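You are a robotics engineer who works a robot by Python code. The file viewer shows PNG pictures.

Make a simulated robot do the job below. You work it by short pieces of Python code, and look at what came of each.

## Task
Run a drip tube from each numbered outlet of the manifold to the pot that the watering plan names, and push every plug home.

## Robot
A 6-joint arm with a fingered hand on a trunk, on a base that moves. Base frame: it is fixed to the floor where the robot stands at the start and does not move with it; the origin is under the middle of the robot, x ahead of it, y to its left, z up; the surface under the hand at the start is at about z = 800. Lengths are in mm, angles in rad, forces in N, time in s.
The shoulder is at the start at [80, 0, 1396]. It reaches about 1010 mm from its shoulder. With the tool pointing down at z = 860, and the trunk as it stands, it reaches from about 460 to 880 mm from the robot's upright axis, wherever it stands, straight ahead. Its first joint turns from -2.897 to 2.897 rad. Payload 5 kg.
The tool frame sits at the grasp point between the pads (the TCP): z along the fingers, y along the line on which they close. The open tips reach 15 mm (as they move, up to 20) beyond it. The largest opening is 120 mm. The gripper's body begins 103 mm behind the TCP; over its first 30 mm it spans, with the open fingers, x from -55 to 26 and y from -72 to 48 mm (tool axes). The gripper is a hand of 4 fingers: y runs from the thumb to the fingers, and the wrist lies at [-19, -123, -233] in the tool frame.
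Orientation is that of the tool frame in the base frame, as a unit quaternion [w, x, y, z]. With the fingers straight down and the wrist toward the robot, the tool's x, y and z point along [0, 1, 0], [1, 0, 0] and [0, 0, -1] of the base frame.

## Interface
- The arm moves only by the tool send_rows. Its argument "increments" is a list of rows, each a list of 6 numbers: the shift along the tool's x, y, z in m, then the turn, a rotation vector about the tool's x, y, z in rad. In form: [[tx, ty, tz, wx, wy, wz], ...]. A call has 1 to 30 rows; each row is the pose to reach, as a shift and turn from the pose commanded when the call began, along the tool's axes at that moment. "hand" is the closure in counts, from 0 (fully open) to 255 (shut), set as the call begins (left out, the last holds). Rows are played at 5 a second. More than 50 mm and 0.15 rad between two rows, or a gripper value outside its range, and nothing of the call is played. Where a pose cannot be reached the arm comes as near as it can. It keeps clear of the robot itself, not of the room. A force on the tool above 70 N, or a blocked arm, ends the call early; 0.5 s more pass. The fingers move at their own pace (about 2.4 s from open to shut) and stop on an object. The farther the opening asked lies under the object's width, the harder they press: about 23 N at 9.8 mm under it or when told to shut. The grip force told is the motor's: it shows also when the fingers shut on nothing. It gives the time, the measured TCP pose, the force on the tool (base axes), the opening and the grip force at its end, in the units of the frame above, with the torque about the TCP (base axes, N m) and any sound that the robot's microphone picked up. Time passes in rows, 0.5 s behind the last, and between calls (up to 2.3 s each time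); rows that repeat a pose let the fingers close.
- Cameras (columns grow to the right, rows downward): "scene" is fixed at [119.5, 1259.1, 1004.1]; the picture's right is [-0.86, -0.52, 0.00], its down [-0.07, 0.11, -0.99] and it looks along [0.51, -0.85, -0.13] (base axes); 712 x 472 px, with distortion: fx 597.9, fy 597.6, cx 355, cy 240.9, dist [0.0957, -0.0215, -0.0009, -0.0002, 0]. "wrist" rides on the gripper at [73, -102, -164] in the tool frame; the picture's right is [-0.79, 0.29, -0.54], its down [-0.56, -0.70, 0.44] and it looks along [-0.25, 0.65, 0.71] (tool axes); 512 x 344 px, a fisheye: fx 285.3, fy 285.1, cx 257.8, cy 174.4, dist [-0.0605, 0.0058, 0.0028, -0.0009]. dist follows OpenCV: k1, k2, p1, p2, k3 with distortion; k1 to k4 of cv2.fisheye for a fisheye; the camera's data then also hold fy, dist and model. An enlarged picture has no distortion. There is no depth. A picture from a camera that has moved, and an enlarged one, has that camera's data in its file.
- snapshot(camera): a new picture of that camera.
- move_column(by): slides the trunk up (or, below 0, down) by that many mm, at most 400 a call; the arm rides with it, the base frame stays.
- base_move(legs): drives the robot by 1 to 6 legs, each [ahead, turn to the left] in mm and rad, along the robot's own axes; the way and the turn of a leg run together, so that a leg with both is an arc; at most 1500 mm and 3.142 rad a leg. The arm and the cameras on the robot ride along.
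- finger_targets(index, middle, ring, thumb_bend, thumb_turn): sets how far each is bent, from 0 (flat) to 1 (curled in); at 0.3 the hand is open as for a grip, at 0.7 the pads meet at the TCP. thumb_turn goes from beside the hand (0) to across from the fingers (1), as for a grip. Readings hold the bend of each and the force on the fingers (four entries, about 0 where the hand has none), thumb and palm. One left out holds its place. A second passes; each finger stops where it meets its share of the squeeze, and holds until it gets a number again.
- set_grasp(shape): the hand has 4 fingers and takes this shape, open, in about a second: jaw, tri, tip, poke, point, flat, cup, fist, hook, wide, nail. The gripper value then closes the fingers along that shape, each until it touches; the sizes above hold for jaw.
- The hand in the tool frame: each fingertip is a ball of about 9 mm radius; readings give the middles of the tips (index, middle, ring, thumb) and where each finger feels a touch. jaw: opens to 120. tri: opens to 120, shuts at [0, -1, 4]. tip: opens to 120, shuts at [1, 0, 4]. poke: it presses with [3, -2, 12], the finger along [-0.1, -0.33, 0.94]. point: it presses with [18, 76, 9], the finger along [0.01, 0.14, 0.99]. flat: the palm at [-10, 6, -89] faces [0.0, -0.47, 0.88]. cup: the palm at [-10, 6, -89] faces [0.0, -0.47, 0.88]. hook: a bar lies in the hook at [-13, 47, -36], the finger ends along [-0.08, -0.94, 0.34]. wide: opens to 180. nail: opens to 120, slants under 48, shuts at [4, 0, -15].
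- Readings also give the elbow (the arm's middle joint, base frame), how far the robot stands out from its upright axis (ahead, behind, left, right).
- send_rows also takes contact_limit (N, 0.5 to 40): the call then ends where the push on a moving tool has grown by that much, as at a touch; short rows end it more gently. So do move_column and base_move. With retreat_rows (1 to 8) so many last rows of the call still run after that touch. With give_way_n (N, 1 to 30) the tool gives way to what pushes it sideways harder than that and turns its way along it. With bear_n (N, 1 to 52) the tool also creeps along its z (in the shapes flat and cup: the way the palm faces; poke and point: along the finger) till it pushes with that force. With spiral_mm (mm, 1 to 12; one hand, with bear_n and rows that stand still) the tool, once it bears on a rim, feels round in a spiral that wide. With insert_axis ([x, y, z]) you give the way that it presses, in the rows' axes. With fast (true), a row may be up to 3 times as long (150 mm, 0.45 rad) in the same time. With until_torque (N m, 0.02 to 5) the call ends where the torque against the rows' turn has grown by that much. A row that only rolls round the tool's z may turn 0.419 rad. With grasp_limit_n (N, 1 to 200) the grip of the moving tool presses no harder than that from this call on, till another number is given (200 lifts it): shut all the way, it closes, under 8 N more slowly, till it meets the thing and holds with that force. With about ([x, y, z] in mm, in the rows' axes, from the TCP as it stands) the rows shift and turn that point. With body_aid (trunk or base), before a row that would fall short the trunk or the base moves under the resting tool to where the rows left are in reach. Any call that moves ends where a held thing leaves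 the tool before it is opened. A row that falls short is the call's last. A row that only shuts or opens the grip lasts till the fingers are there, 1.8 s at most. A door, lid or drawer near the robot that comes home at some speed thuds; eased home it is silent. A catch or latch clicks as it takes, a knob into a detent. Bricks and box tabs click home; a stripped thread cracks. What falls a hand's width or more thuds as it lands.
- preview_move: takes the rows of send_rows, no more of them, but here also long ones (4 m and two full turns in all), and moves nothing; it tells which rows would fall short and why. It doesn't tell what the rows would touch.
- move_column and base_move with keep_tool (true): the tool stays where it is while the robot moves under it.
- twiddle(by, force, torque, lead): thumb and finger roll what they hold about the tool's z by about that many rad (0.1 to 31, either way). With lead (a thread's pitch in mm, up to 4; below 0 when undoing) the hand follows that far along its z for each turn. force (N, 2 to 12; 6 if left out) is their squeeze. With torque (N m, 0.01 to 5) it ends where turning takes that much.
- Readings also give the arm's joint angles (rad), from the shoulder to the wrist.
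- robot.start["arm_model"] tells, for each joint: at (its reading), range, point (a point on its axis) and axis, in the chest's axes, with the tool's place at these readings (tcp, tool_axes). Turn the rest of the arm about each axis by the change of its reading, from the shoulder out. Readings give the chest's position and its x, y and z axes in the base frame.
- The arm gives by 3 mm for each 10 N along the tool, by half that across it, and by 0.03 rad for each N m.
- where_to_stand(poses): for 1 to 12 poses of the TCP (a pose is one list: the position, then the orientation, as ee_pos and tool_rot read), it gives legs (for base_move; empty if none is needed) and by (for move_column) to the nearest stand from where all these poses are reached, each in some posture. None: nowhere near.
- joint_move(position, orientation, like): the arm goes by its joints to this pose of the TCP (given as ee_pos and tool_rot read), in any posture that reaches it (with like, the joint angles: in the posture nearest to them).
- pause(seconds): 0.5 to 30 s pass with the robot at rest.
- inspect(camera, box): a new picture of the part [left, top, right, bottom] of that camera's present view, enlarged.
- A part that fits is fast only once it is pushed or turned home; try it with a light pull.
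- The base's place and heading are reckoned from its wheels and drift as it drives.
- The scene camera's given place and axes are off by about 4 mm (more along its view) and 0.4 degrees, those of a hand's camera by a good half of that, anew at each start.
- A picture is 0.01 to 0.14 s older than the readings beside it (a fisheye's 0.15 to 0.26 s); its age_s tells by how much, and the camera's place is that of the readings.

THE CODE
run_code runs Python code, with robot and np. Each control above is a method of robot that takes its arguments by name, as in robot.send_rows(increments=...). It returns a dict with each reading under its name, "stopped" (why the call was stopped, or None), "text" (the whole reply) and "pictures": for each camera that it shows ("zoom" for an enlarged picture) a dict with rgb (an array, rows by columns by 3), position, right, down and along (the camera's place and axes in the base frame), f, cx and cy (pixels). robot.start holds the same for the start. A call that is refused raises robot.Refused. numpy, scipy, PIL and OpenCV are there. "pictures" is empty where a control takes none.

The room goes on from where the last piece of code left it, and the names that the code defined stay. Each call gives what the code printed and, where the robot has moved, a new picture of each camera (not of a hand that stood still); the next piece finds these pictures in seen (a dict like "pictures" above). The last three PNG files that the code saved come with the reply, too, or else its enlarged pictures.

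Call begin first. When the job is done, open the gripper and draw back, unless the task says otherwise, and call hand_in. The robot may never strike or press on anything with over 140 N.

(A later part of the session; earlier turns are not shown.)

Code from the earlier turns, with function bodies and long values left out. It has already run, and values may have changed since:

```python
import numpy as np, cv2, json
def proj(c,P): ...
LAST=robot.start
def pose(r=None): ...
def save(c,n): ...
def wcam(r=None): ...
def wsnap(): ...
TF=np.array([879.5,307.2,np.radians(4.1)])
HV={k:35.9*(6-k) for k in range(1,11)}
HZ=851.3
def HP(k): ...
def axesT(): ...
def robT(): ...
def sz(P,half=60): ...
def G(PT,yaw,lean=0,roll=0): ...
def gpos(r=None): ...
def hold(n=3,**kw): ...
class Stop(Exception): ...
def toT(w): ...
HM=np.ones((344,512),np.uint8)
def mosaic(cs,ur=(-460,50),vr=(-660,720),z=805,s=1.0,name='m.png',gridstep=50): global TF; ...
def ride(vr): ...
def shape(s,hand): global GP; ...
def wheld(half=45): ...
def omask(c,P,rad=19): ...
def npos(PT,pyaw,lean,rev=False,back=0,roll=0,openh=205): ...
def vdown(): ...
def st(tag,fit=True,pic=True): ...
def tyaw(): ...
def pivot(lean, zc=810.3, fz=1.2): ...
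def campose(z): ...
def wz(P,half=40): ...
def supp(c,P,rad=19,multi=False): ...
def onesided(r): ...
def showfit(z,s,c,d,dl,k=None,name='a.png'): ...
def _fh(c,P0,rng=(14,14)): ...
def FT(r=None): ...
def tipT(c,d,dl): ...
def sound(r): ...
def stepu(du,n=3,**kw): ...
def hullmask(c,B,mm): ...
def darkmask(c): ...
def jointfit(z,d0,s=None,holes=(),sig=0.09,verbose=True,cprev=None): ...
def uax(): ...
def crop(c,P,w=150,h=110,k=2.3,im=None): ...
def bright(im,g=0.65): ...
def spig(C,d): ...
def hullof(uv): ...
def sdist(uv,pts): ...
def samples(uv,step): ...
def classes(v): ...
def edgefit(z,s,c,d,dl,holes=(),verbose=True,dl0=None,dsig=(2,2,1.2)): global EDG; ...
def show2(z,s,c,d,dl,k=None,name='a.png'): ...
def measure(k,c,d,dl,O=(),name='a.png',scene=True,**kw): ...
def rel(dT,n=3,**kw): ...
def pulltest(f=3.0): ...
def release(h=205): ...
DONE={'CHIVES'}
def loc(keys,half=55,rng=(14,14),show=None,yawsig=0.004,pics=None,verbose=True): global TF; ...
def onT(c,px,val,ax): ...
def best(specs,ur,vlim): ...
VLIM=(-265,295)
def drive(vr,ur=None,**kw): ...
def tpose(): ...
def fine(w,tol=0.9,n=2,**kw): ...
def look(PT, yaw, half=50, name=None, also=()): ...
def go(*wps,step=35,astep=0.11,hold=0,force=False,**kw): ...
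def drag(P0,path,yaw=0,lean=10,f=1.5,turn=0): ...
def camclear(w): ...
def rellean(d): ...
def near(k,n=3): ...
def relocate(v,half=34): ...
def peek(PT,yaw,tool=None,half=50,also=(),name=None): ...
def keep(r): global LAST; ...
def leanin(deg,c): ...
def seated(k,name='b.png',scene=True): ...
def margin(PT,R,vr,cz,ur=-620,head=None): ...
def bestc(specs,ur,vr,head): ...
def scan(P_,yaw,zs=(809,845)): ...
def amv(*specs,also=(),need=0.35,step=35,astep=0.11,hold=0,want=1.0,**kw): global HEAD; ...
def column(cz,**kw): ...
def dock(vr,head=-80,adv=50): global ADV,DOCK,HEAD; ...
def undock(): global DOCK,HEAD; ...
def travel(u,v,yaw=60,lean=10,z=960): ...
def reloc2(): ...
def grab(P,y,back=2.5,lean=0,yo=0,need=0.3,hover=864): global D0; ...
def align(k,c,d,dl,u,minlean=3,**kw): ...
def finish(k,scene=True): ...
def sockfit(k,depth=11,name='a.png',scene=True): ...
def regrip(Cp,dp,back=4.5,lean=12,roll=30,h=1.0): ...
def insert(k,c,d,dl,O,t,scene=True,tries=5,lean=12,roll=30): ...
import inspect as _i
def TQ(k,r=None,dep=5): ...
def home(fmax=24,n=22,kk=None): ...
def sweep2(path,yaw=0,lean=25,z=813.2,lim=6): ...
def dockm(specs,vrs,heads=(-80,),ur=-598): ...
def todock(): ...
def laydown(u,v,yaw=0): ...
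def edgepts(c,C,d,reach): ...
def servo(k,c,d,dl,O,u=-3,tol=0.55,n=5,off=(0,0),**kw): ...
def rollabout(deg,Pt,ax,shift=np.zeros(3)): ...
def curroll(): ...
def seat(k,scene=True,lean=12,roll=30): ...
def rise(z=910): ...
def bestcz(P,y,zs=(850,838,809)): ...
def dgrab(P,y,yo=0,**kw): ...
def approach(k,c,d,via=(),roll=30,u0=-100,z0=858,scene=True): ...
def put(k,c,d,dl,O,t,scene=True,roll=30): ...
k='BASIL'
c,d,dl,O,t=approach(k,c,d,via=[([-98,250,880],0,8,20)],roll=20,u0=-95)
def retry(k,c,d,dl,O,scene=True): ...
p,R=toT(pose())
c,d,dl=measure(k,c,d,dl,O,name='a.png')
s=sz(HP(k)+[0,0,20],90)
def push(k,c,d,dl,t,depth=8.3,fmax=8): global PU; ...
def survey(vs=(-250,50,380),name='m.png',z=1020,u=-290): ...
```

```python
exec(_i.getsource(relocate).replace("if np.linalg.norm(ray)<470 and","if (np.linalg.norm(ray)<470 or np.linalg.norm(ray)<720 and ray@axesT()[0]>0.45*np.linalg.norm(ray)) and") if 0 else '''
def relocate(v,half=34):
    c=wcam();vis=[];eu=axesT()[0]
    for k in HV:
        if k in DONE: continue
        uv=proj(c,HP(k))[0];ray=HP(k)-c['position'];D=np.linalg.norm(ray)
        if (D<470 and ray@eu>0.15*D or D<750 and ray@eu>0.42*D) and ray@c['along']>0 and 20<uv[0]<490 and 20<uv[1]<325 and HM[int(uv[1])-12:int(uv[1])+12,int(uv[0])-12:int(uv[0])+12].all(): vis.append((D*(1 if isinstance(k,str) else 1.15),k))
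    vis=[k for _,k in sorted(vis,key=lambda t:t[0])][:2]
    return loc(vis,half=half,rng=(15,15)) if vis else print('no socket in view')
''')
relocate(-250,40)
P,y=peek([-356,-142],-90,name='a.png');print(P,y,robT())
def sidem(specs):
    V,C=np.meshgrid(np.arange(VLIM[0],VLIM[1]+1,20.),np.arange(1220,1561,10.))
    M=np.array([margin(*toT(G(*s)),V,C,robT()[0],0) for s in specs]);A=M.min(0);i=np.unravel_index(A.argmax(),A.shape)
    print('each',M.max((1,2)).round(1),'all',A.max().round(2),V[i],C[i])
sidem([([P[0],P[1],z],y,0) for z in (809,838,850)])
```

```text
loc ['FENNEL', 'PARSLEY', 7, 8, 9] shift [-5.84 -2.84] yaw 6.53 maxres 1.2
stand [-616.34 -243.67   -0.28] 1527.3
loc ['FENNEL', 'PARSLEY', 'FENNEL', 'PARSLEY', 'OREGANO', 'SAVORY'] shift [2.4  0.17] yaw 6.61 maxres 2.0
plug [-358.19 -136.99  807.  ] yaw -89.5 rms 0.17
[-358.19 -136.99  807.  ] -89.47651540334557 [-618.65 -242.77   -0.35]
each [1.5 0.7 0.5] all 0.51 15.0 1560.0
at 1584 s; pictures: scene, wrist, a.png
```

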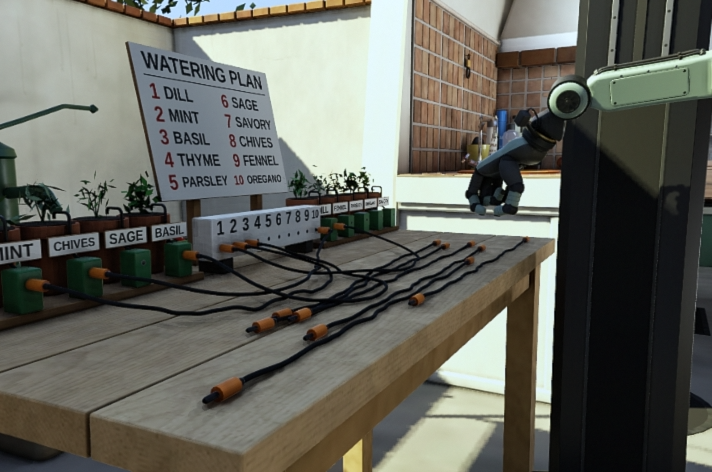

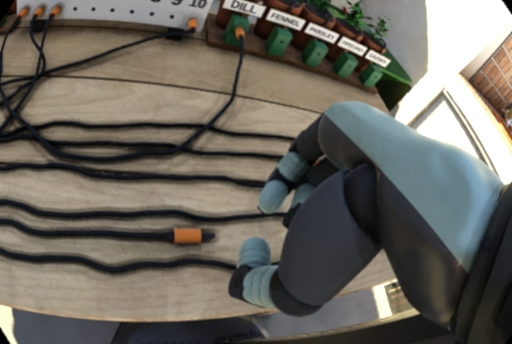

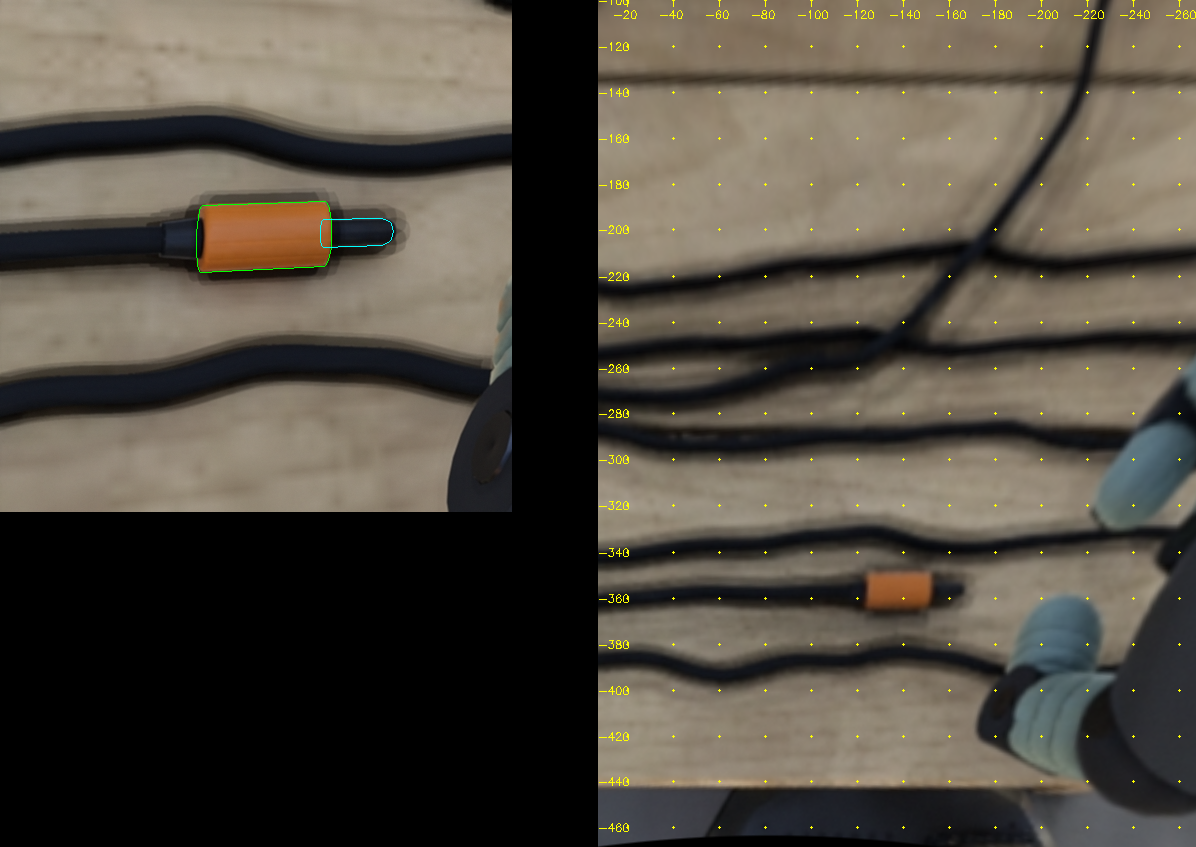

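```python
shape('tip',250)
for ln in (5,15,25): sidem([([u,-192,z],0,ln) for u in (-322,-402) for z in (813,870)])
sweep2([(-361,-194),(-322,-186),(-361,-194),(-402,-186)],lean=15)
P,y=peek([-358,-137],-90,name='a.png');print(P,y,robT())
```

```text
each [4.  4.  4.6 4.2] all 3.61 -105.0 1540.0
each [4.2 4.2 4.6 4.1] all 3.62 -125.0 1540.0
each [4.7 4.7 4.6 4.3] all 3.92 -125.0 1550.0
stand [-619.28 -184.81   -0.06] 1560.4
sweep from [-360.43 -194.61  813.36] [-0.03, -0.11, -0.18]
to [-402.25 -187.25  815.16] [0.3, 0.1, 2.3] None
loc ['FENNEL', 'PARSLEY', 6, 7, 8, 9] shift [-4.09  3.22] yaw 6.53 maxres 0.7
plug [-353.92 -140.14  807.  ] yaw -89.8 rms 0.31
[-353.92 -140.14  807.  ] -89.77178541867436 [-615.76 -189.3     0.01]
at 1612 s; pictures: scene, wrist, a.png
```

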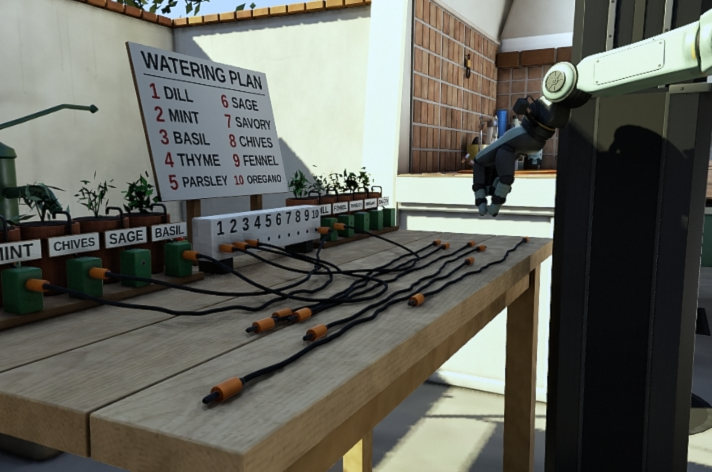

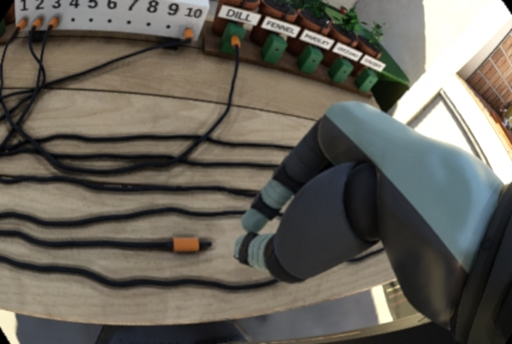

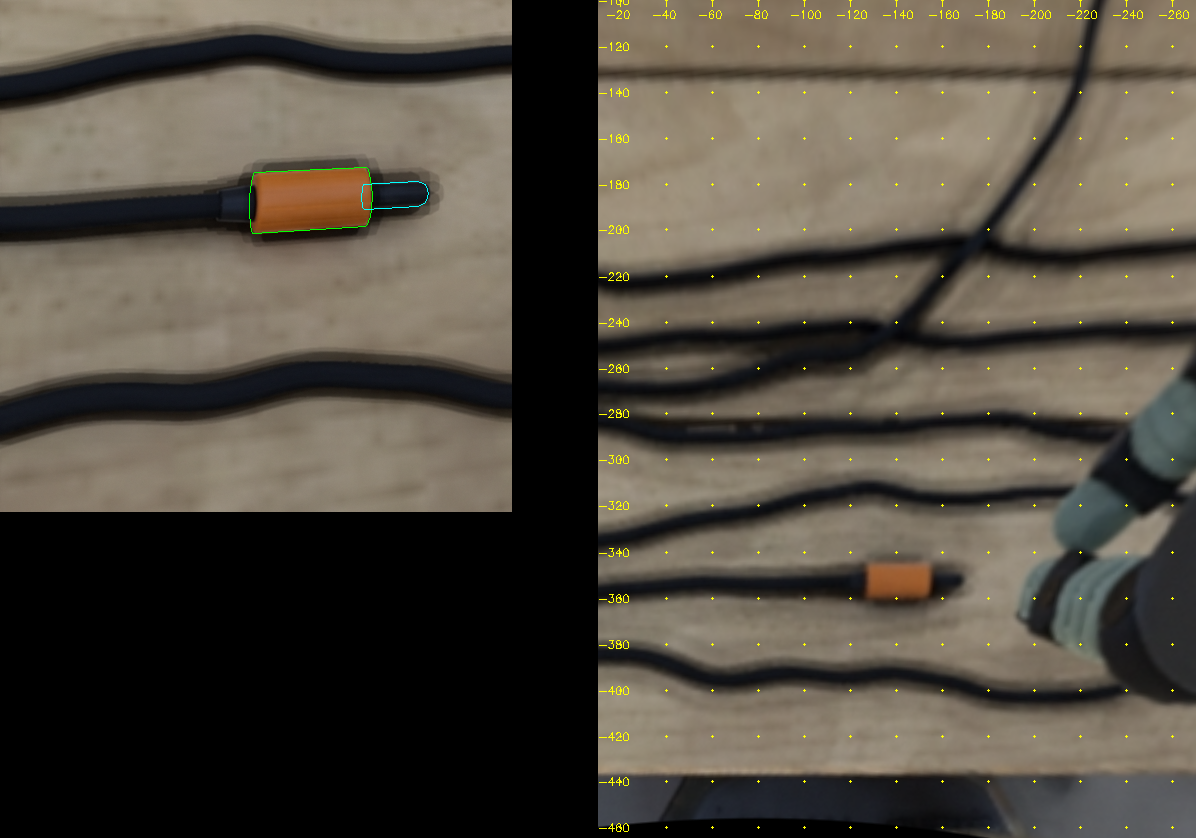

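```python
shape('nail',205)
amv(([-345,-135,880],10,5),([-350,-132,856],-45,0),need=0.3,also=[([P[0],P[1]+10,850],y,0)])
c,d,y=grab(P,y,hover=848,need=0.2)
print(gpos(),LAST['joint angles'],robT())
```

```text
stand [-613.89   15.21   -0.44] 1560.6
plug [-354.46 -137.64  807.  ] yaw -89.2 rms 0.19
bear [810.12 812.27] [-0.08, -0.3, 1.7] [1.2, 0.1, 0.0, 0.1, 0.0, 0.1]
shut 8.3 4.8 [808.42 811.05] [-1.61, 0.41, 3.26]
edge: plug-tips [ 3.82 -1.36  2.96] ahead 3.6 rel -8.3/-16.1 | yaw -73.0 pitch 8.0 tipT [-344.72 -167.14  837.46] dl [0. 0. 0.] n [(72, 40)] cost 10.1
held 5.2 22.8
[-354.54 -133.06  836.09] [2.051, 0.175, 0.0, 1.176, -0.311, -1.92, 2.618] [-613.82   15.     -0.44]
at 1640 s; pictures: scene, wrist, g.png
```

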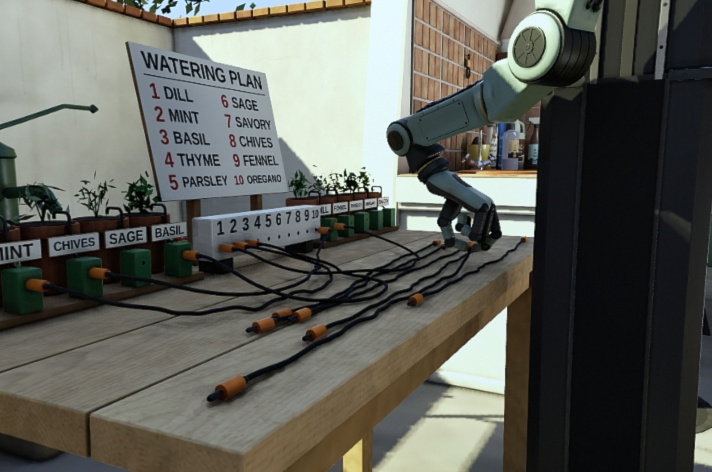

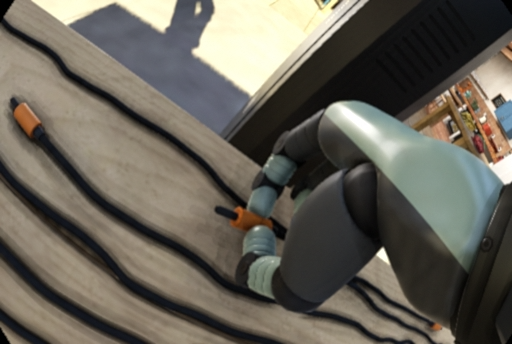

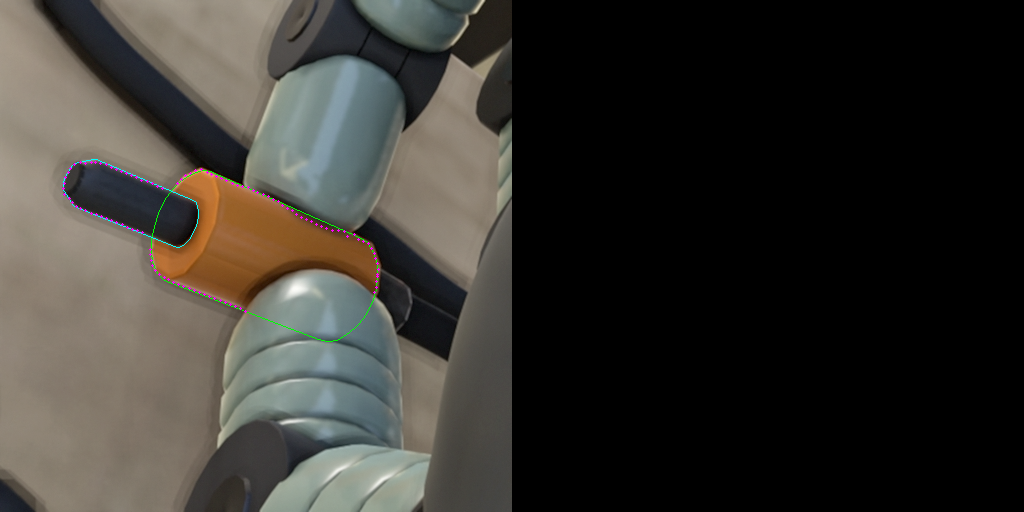

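```python
k=4
amv(([-348,-128,852],-65,2,2),([-320,-100,905],-35,4,8),([-230,-30,945],-18,5,12),([-120,50,905],-8,6,18),step=22,astep=0.08,need=0.2)
print(FT(),LAST['opening'])
c,d,dl,O,t=approach(k,c,d,via=[],roll=20,u0=-85)
```

```text
[ 0.47 -0.26 -1.6 ] 5.1
stand [-613.82   15.     -0.44] 1482.2
loc [4, 5] shift [2.81 1.52] yaw 6.52 maxres 0.1
edge: plug-tips [ 3.45 -1.39  4.11] ahead 3.5 rel 0.0/-3.7 | yaw 0.5 pitch 8.7 tipT [-52.9   74.96 860.57] dl [ 0.24 -0.18 -0.79] n [(71, 46), (50, 32)] cost 18.4
edge: plug-tips [ 3.24 -1.12  4.59] ahead 3.3 rel 0.0/-3.6 | yaw 0.1 pitch 2.8 tipT [ -9.84  71.49 851.27] dl [-0.12 -0.06  0.12] n [(70, 46), (16, 31)] cost 18.1
tip err [-0.39 -0.28 -0.69] dir [-0.32  3.52] open 5.0
at 1655 s; pictures: scene, wrist, a.png
```

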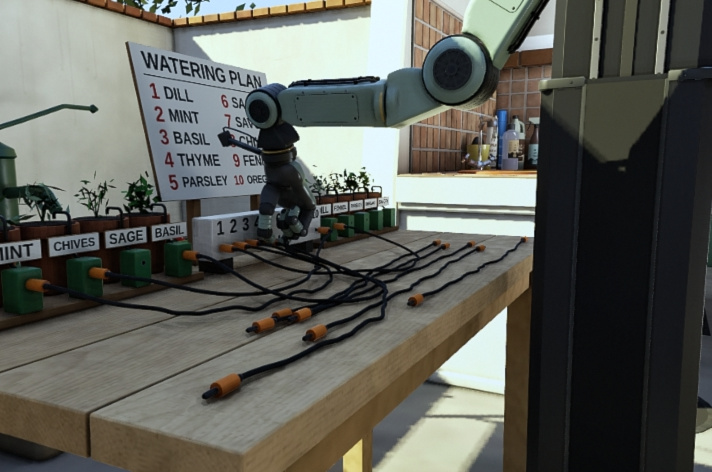

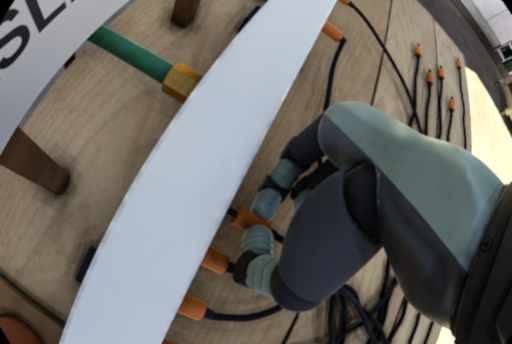

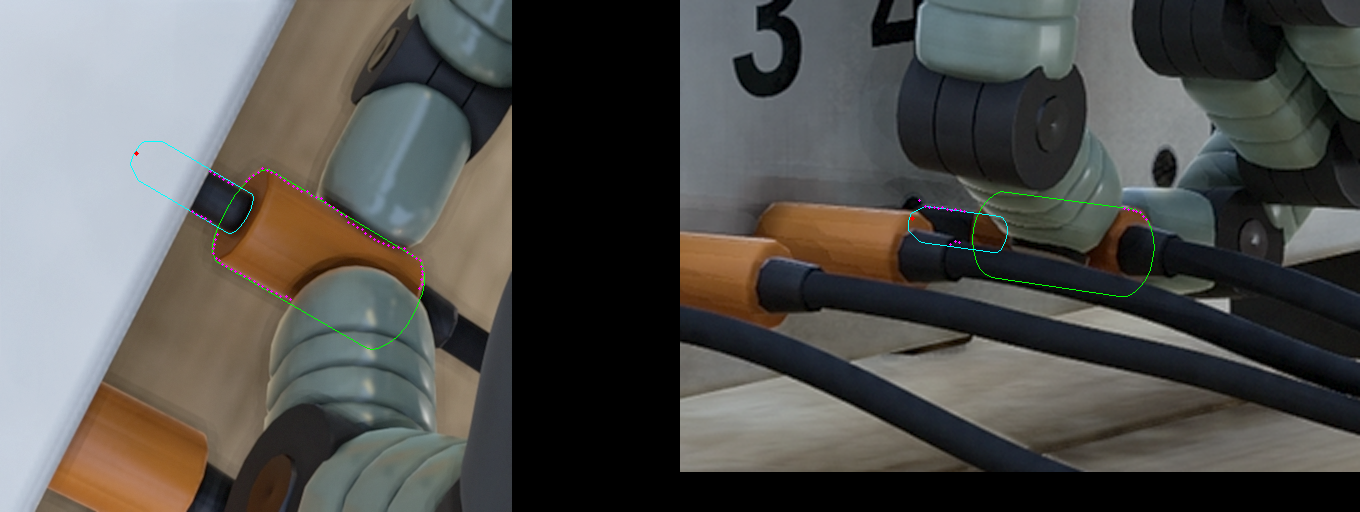

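```python
res=put(k,c,d,dl,O,t)
```

```text
0.8:0.3(0.3,0.0) 3.5:0.8(-1.6,-0.7) 4.7:1.3(-2.1,0.4) 6.0:1.7(-0.8,0.6) 6.3:2.8(-0.6,1.1) 6.4:5.8(-1.0,1.5) 8.5:7.3(-1.1,2.1) [-7.26 -1.07  2.1 ]
parked 8.452663927405467
4 depth 8.3 yaw -0.3 pitch 7.5 dl [ 0.41 -0.8  -0.61] [70, 16]
regrip 6.5 23.2 [-0.56 -0.77 -0.09]
2.3(0.1,-0.1|-25,-40) 6.6(-0.1,-0.2|46,-49) 6.9(-0.6,0.4|24,-78) 9.8(-1.7,0.7|137,1) 11.9(-2.3,0.1|81,18) 12.2(-2.0,-0.2|127,-42) 10.5(-1.6,-1.7|49,-57) 12.3(-2.4,-1.4|58,-6) 10.6(-2.0,-1.4|101,20) ['heard: snap']
snap
pull [ 6.21 -2.43 -3.72] []
loc [5, 6, 5, 6, 7] shift [-0.94 -2.09] yaw 6.52 maxres 0.2
holds True
at 1692 s; pictures: scene, wrist, a.png, b.png
```

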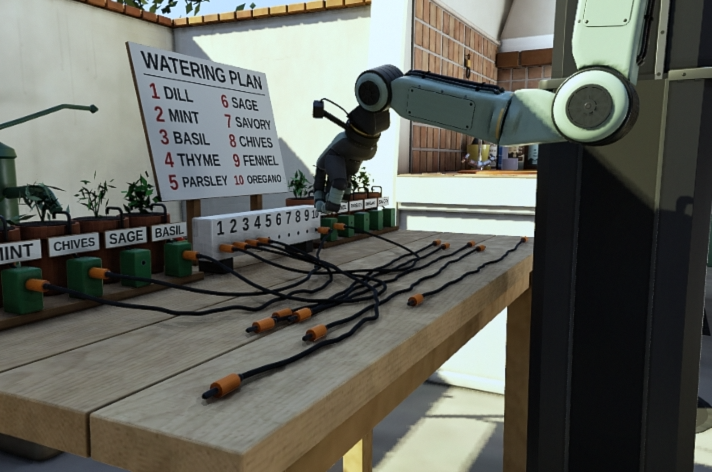

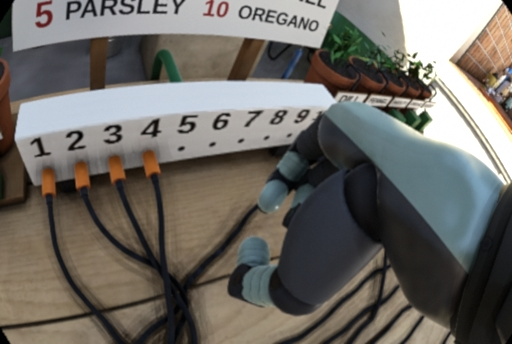

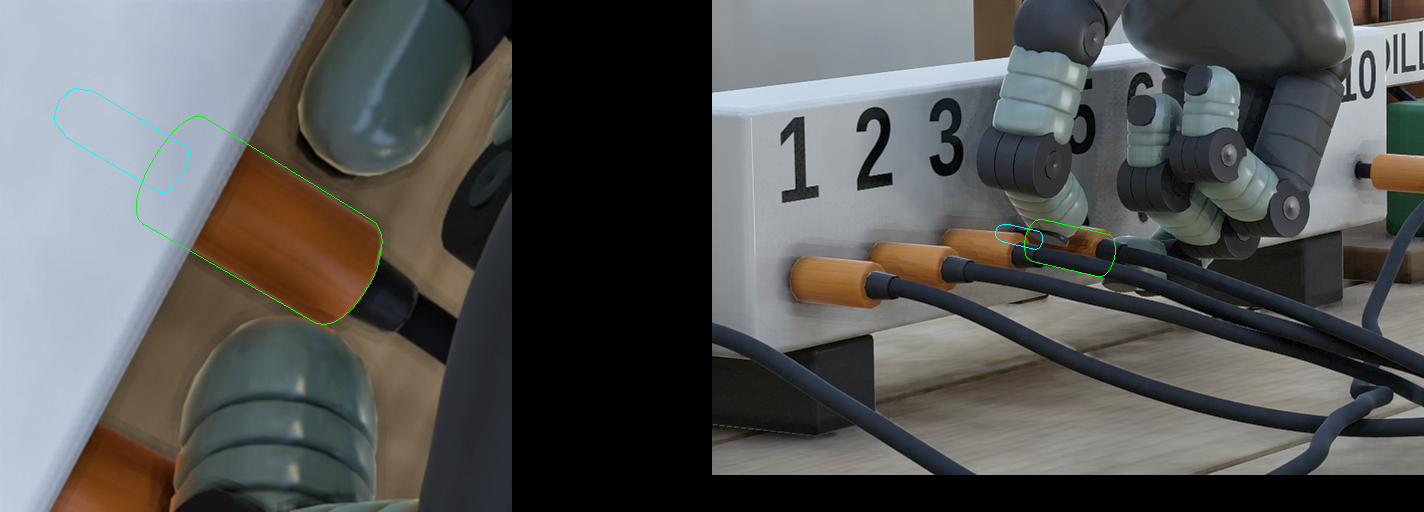

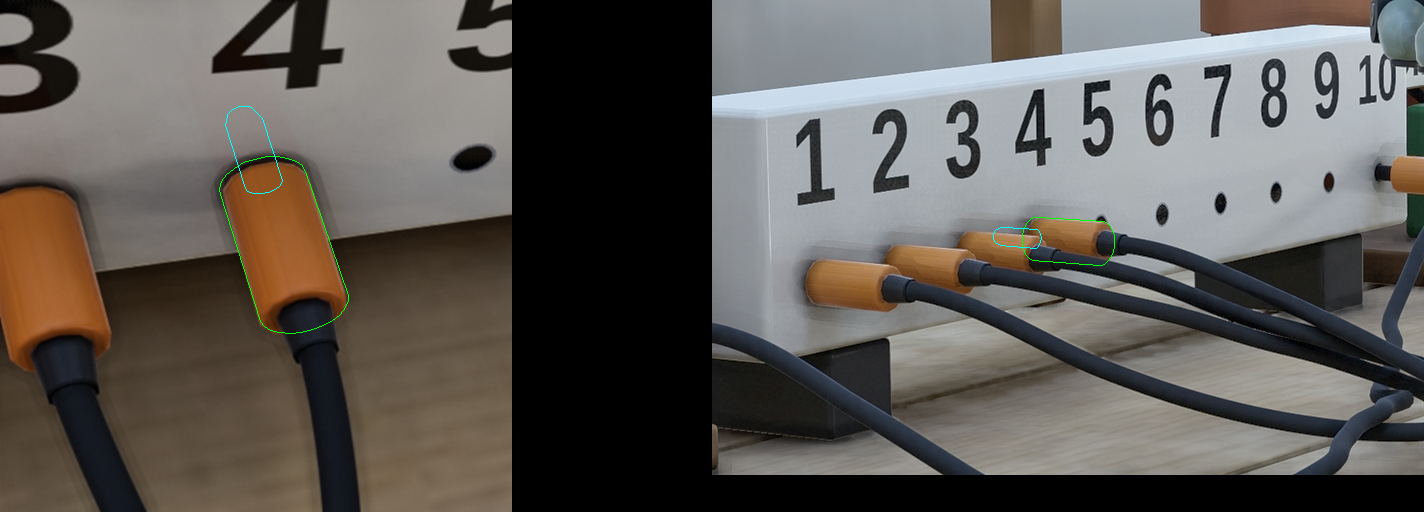

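```python
ZOFF=[3.6,1.2]
exec(_i.getsource(edgefit).replace("c0=tipmid()+[0,0,1.0]","c0=tipmid()+[0,0,ZOFF[0]]").replace("off@e2/1.2","off@e2/ZOFF[1]"))
P,y=peek([-362,612],90,name='a.png');print(P,y)
c,d,y=grab(P,y)
k='THYME'
amv(([-345,612,880],75,3,3),([-270,610,935],45,5,10),([-190,605,915],15,6,20),([-150,600,862],0,8,25),step=22,astep=0.08,need=0.3,hold=3)
z=wheld();c,d,dl=jointfit(z,d,None,verbose=False,sig=0.08,cprev=c)
c1,d1,_=measure(k,c,d,np.zeros(3),(),name=None,scene=False)
c,d,dl=measure(k,c,d,np.zeros(3),(),name='b.png');print(FT(),LAST['opening'])
```

```text
loc ['SAGE', 'THYME'] shift [2.85 6.38] yaw 6.48 maxres 0.7
stand [-619.2   177.27    1.2 ] 1482.2
loc ['SAGE'] shift [-3.61  1.96] yaw 6.48 maxres 0.0
plug [-355.11  602.89  807.  ] yaw 91.0 rms 0.29
[-355.11  602.89  807.  ] 90.95865483180293
plug [-353.95  601.29  807.  ] yaw 91.3 rms 0.20
bear [810.29 812.54] [0.36, -0.38, 1.66] [3.1, 0.0, 0.0, 0.0, 0.0, 0.1]
shut 8.3 5.3 [809.78 811.95] [0.63, 0.09, 2.71]
edge: plug-tips [2.74 0.45 3.88] ahead 2.6 rel -0.5/-6.0 | yaw 97.1 pitch 0.7 tipT [-358.53  629.59  831.65] dl [0. 0. 0.] n [(70, 43)] cost 6.7
held 5.8 22.8
edge: plug-tips [2.65 0.6  4.92] ahead 2.8 rel 2.5/-1.2 | yaw -0.8 pitch 5.7 tipT [-118.    603.28  864.87] dl [0. 0. 0.] n [(71, 47)] cost 8.0
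edge: plug-tips [3.2  0.02 3.95] ahead 3.1 rel -1.3/-3.8 | yaw -0.0 pitch 10.2 tipT [-117.31  604.16  868.55] dl [-0.54 -0.47 -0.23] n [(71, 45), (30, 9)] cost 12.1
[ 0.39 -0.16 -0.09] 5.9
at 1722 s; pictures: scene, wrist, a.png, g.png, b.png
```

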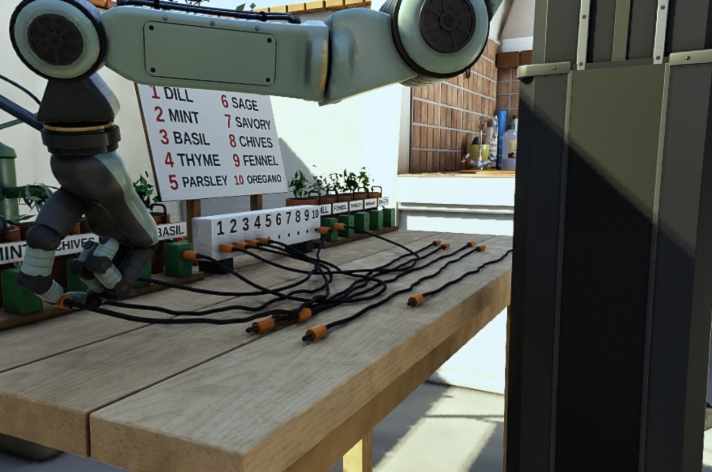

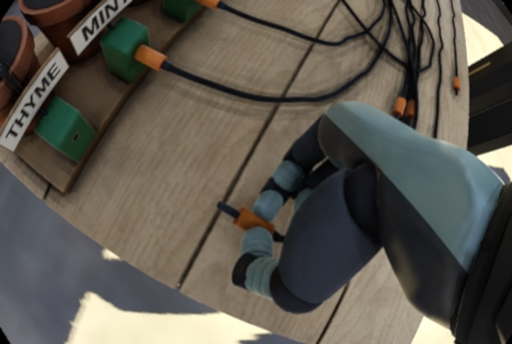

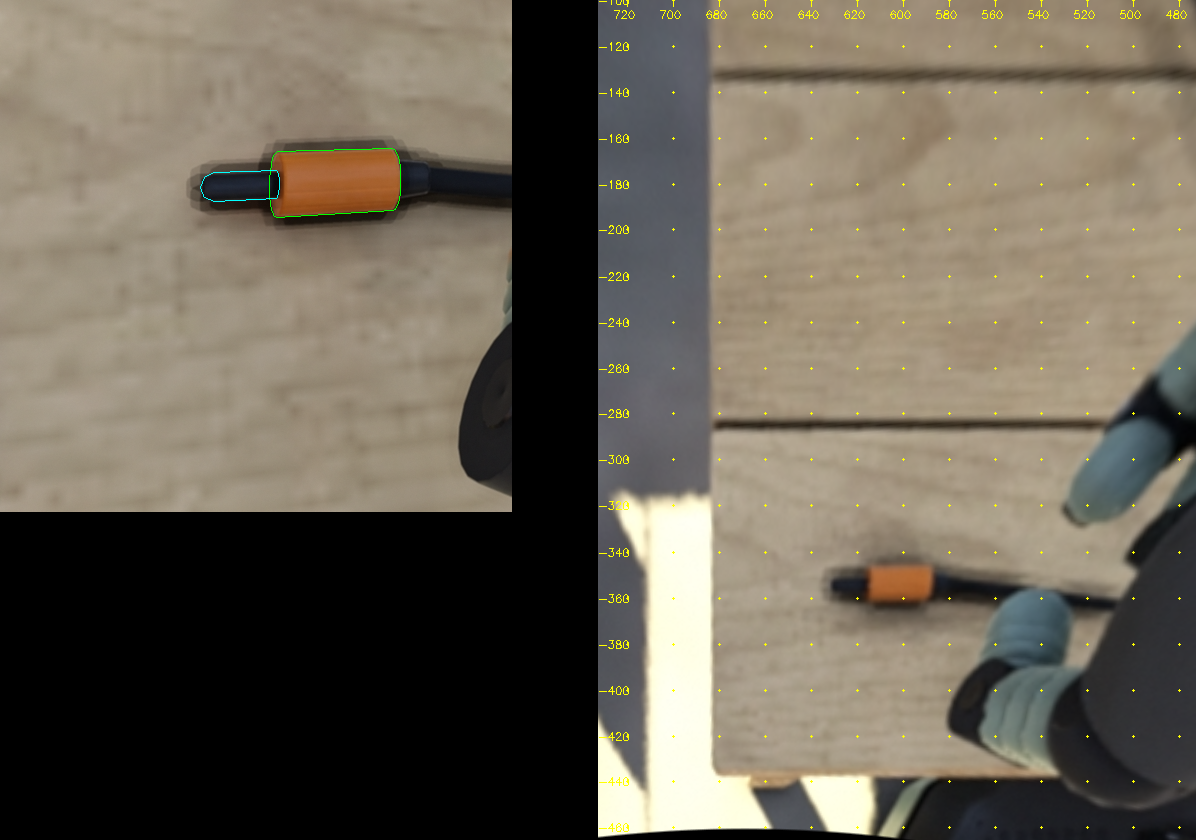

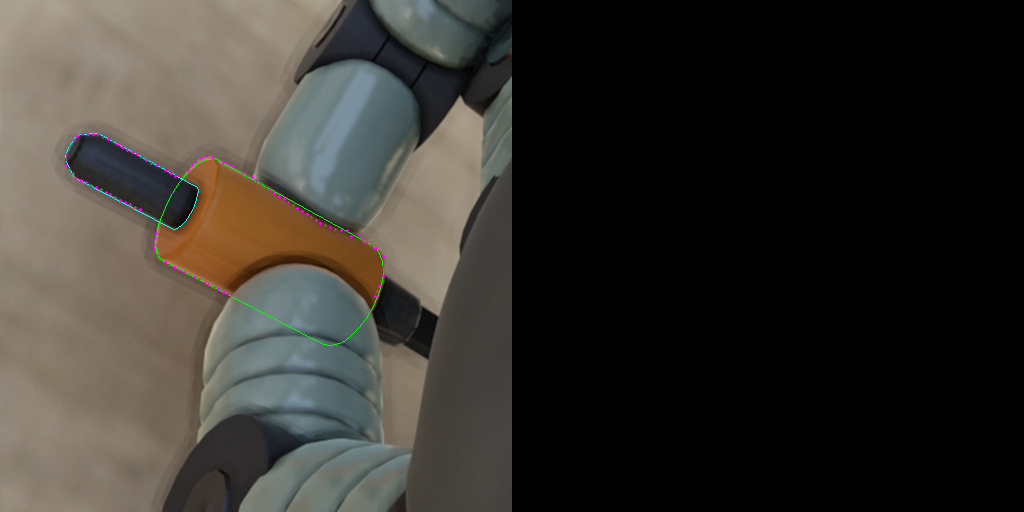

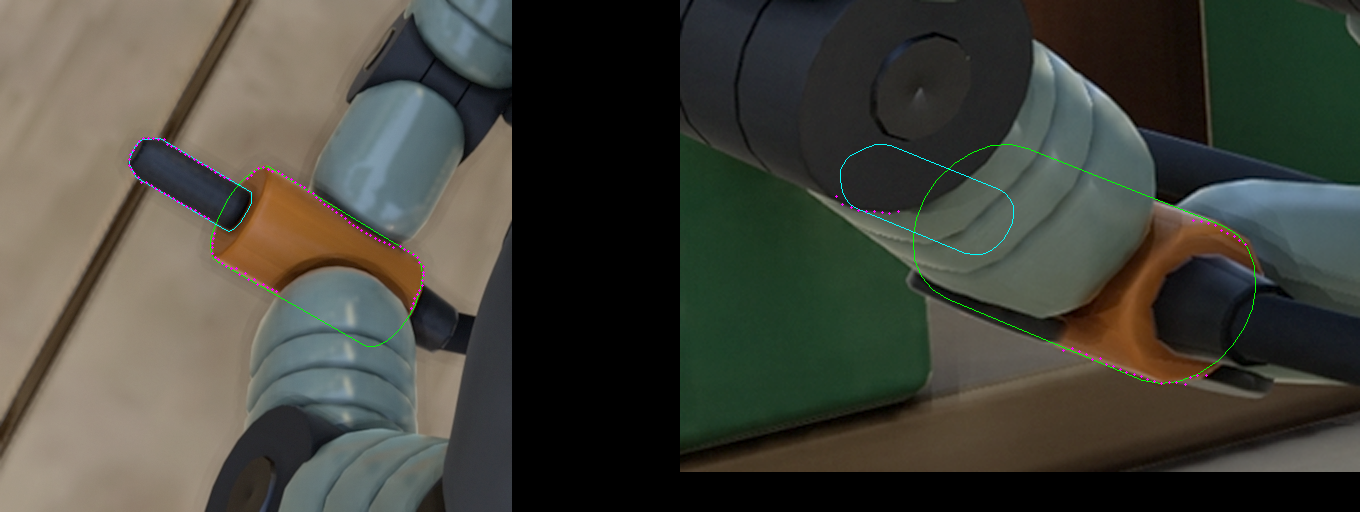

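```python
amv(([-90,617,858],0,4,32),hold=2,also=[([-10,617,853],0,4,32)],need=0.4)
O=loc([k],half=50,rng=(15,15))
amv(([-48,625,856],0,4,32),step=15,hold=1);print(FT())
amv(([-75,562,856],0,4,32),step=15,hold=3)
c1,d1,_=measure(k,c,d,np.zeros(3),(),name=None,scene=False)
c,d,dl=measure(k,c,d,np.zeros(3),(),name='b.png');print(FT(),LAST['opening'])
```

```text
stand [-623.02  294.09    1.26] 1441.1
loc ['THYME'] shift [ 3.14 -0.72] yaw 6.48 maxres 0.0
[ 0.1   0.89 -0.1 ]
edge: plug-tips [2.18 0.37 4.7 ] ahead 2.3 rel 2.7/-8.1 | yaw 6.1 pitch 5.3 tipT [-41.73 567.29 856.41] dl [0. 0. 0.] n [(65, 46)] cost 7.2
edge: plug-tips [2.29 0.12 4.39] ahead 2.4 rel 2.2/-8.2 | yaw 6.0 pitch 5.9 tipT [-39.95 568.15 857.4 ] dl [-1.59 -1.09 -0.34] n [(68, 46), (60, 25)] cost 14.9
[-0.21  0.36  0.14] 4.4
at 1731 s; pictures: scene, wrist, b.png
```

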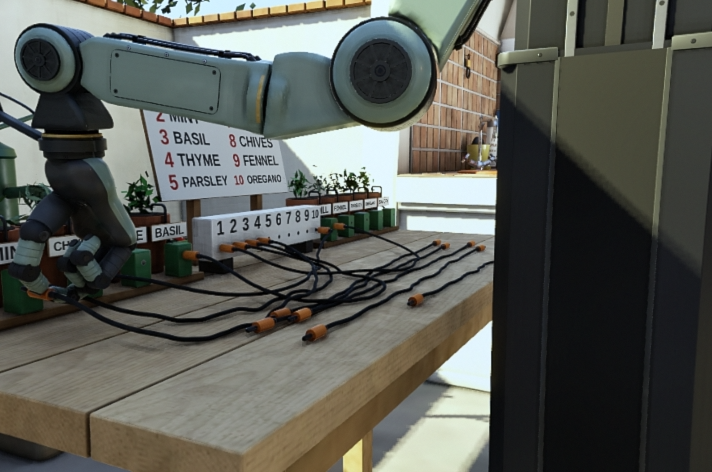

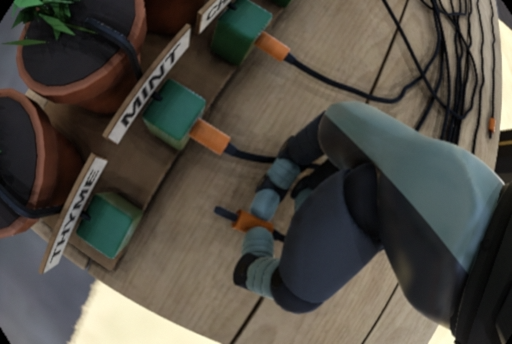

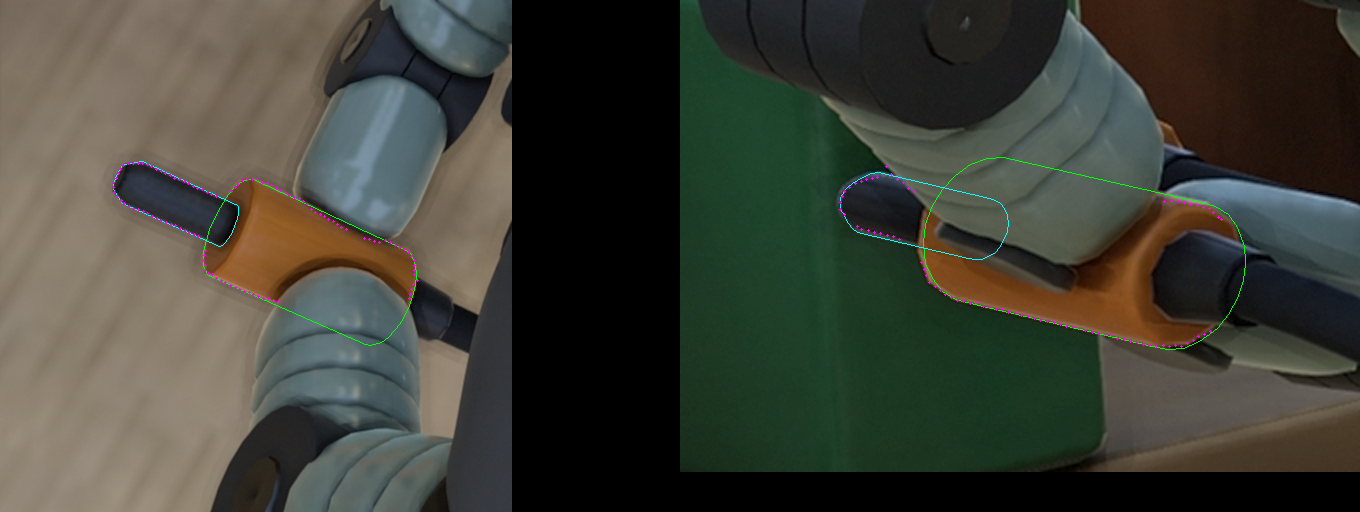

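```python
ZOFF=[4.4,0.4]
amv(([-75,612,856],0,4,32),step=15,hold=1)
dl=np.array([0,0,-0.35]);align(k,c,d,dl,-10);hold(3)
c,d,dl=measure(k,c,d,dl,O,name='a.png',scene=False,dl0=np.array([0,0,-0.35]),dsig=(1.5,1.5,0.3))
c,d,dl,t=servo(k,c,d,dl,O,scene=False,name='a.png',tol=0.7,n=4,dl0=np.array([0,0,-0.35]),dsig=(1.5,1.5,0.3));print(t-[0,HV[k],HZ],FT(),LAST['opening'])
```

```text
edge: plug-tips [ 1.9  -1.6   4.77] ahead 2.3 rel 1.5/-10.2 | yaw 1.4 pitch 2.0 tipT [ -9.7  615.58 853.26] dl [ 0.06 -0.01 -0.35] n [(61, 46)] cost 6.8
edge: plug-tips [ 1.86 -1.61  4.79] ahead 2.2 rel 1.7/-10.0 | yaw 1.3 pitch 1.8 tipT [ -9.83 615.55 853.16] dl [ 0.06 -0.01 -0.35] n [(61, 45)] cost 7.1
edge: plug-tips [ 1.93 -1.68  4.66] ahead 2.2 rel -0.7/-11.2 | yaw 1.1 pitch 4.4 tipT [ -2.85 617.26 851.75] dl [ 0.06 -0.01 -0.35] n [(57, 44)] cost 10.9
[-2.85  0.26  0.45] [-0.07 -0.42 -0.21] 4.5
at 1737 s; pictures: scene, wrist, a.png
```

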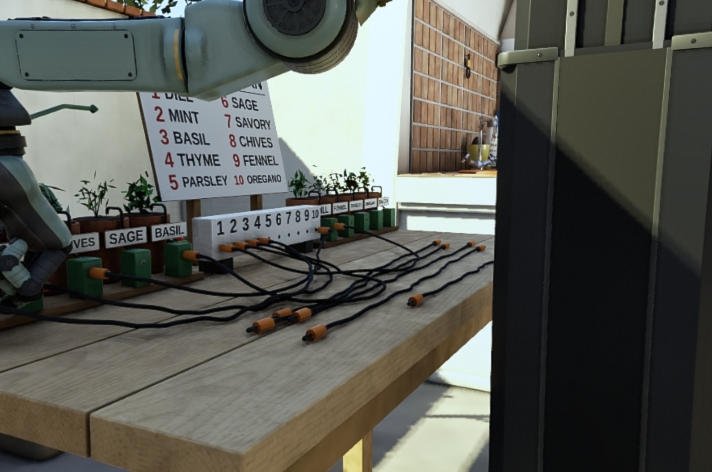

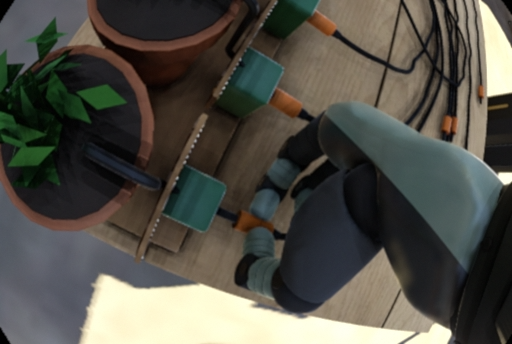

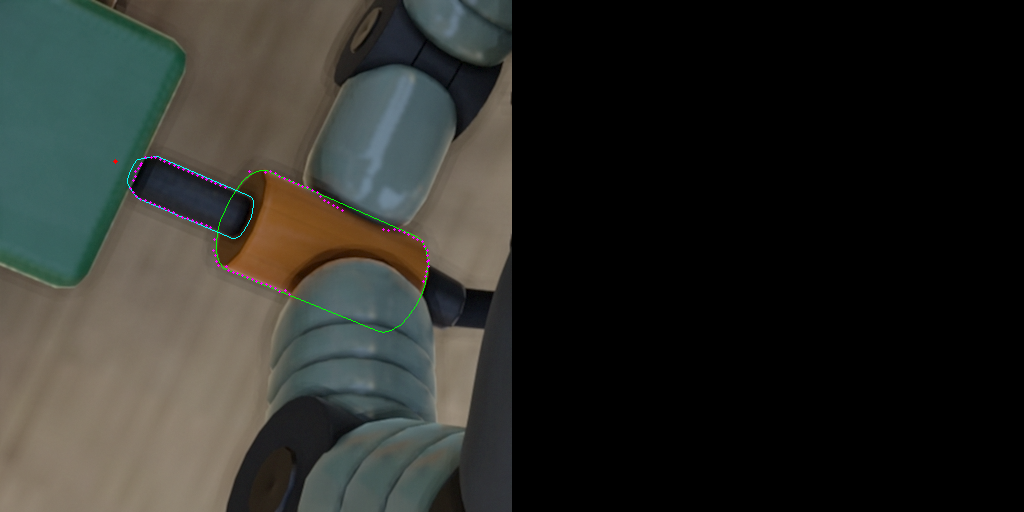

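```python
rel([0,0,0.5],1)
res=put(k,c,d,dl,O,t,scene=False)
```

```text
-2.4:-0.0(-0.4,0.0) 1.4:0.1(-0.1,0.0) 2.6:-0.4(-0.1,0.1) 3.3:1.7(2.0,1.7) 5.6:1.9(2.0,2.3) 5.6:4.3(1.9,1.2) 6.0:4.8(1.4,2.4) 8.7:3.0(1.9,2.5) [-3.03  1.9   2.47]
parked 8.723972730042084
THYME depth 8.1 yaw 2.1 pitch 7.3 dl [ 0.29 -1.5  -0.5 ] [85]
regrip 6.5 22.7 [-1.   -0.73  0.01]
4.3(-0.8,-0.0|19,4) 5.6(-1.8,-0.3|-11,-32) 10.4(-1.2,-0.0|92,-49) 13.7(-1.1,-0.5|55,-9) 15.3(-0.9,-0.5|56,-79) 17.4(-0.8,0.4|63,-92) 15.2(-0.6,-0.2|75,-52) 9.5(-1.5,-1.2|16,-26) ['heard: snap']
snap
pull [ 3.62  0.01 -3.13] []
no socket in view
holds True
at 1771 s; pictures: scene, wrist, a.png, b.png
```

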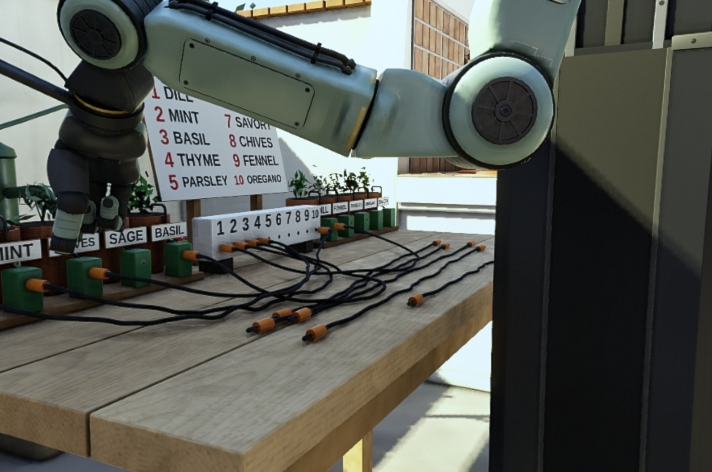

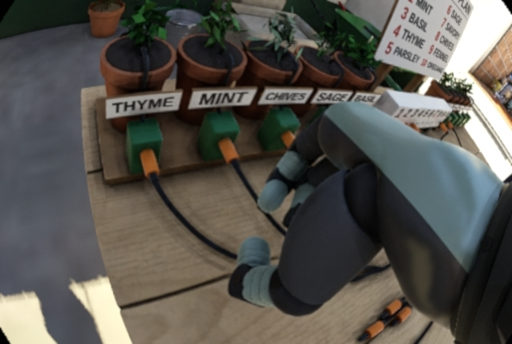

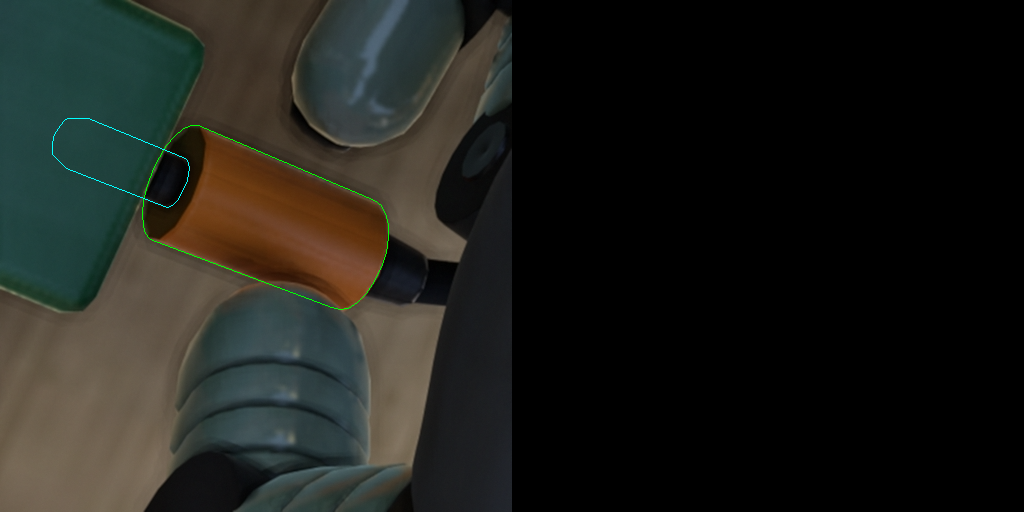

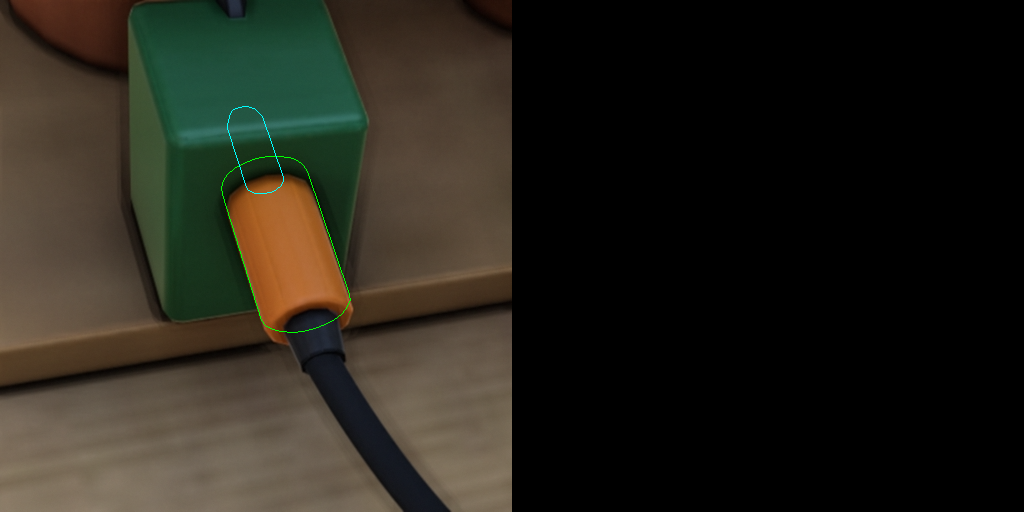

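```python
ZOFF=[3.6,1.2]
cs=survey(vs=(-340,-100,130,380))
```

```text
stand [-626.05  295.16    1.26] 1537.8
loc ['SAGE'] shift [-3.02 -3.99] yaw 6.48 maxres 0.0
loc ['SAGE', 5, 6, 7] shift [ 0.6  -1.17] yaw 6.81 maxres 1.3
loc [5, 6, 7, 6, 7, 8] shift [-2.84  2.37] yaw 6.81 maxres 0.1
loc ['FENNEL', 'PARSLEY'] shift [-0.19 -0.45] yaw 6.84 maxres 0.3
at 1785 s; pictures: scene, wrist, m.png
```

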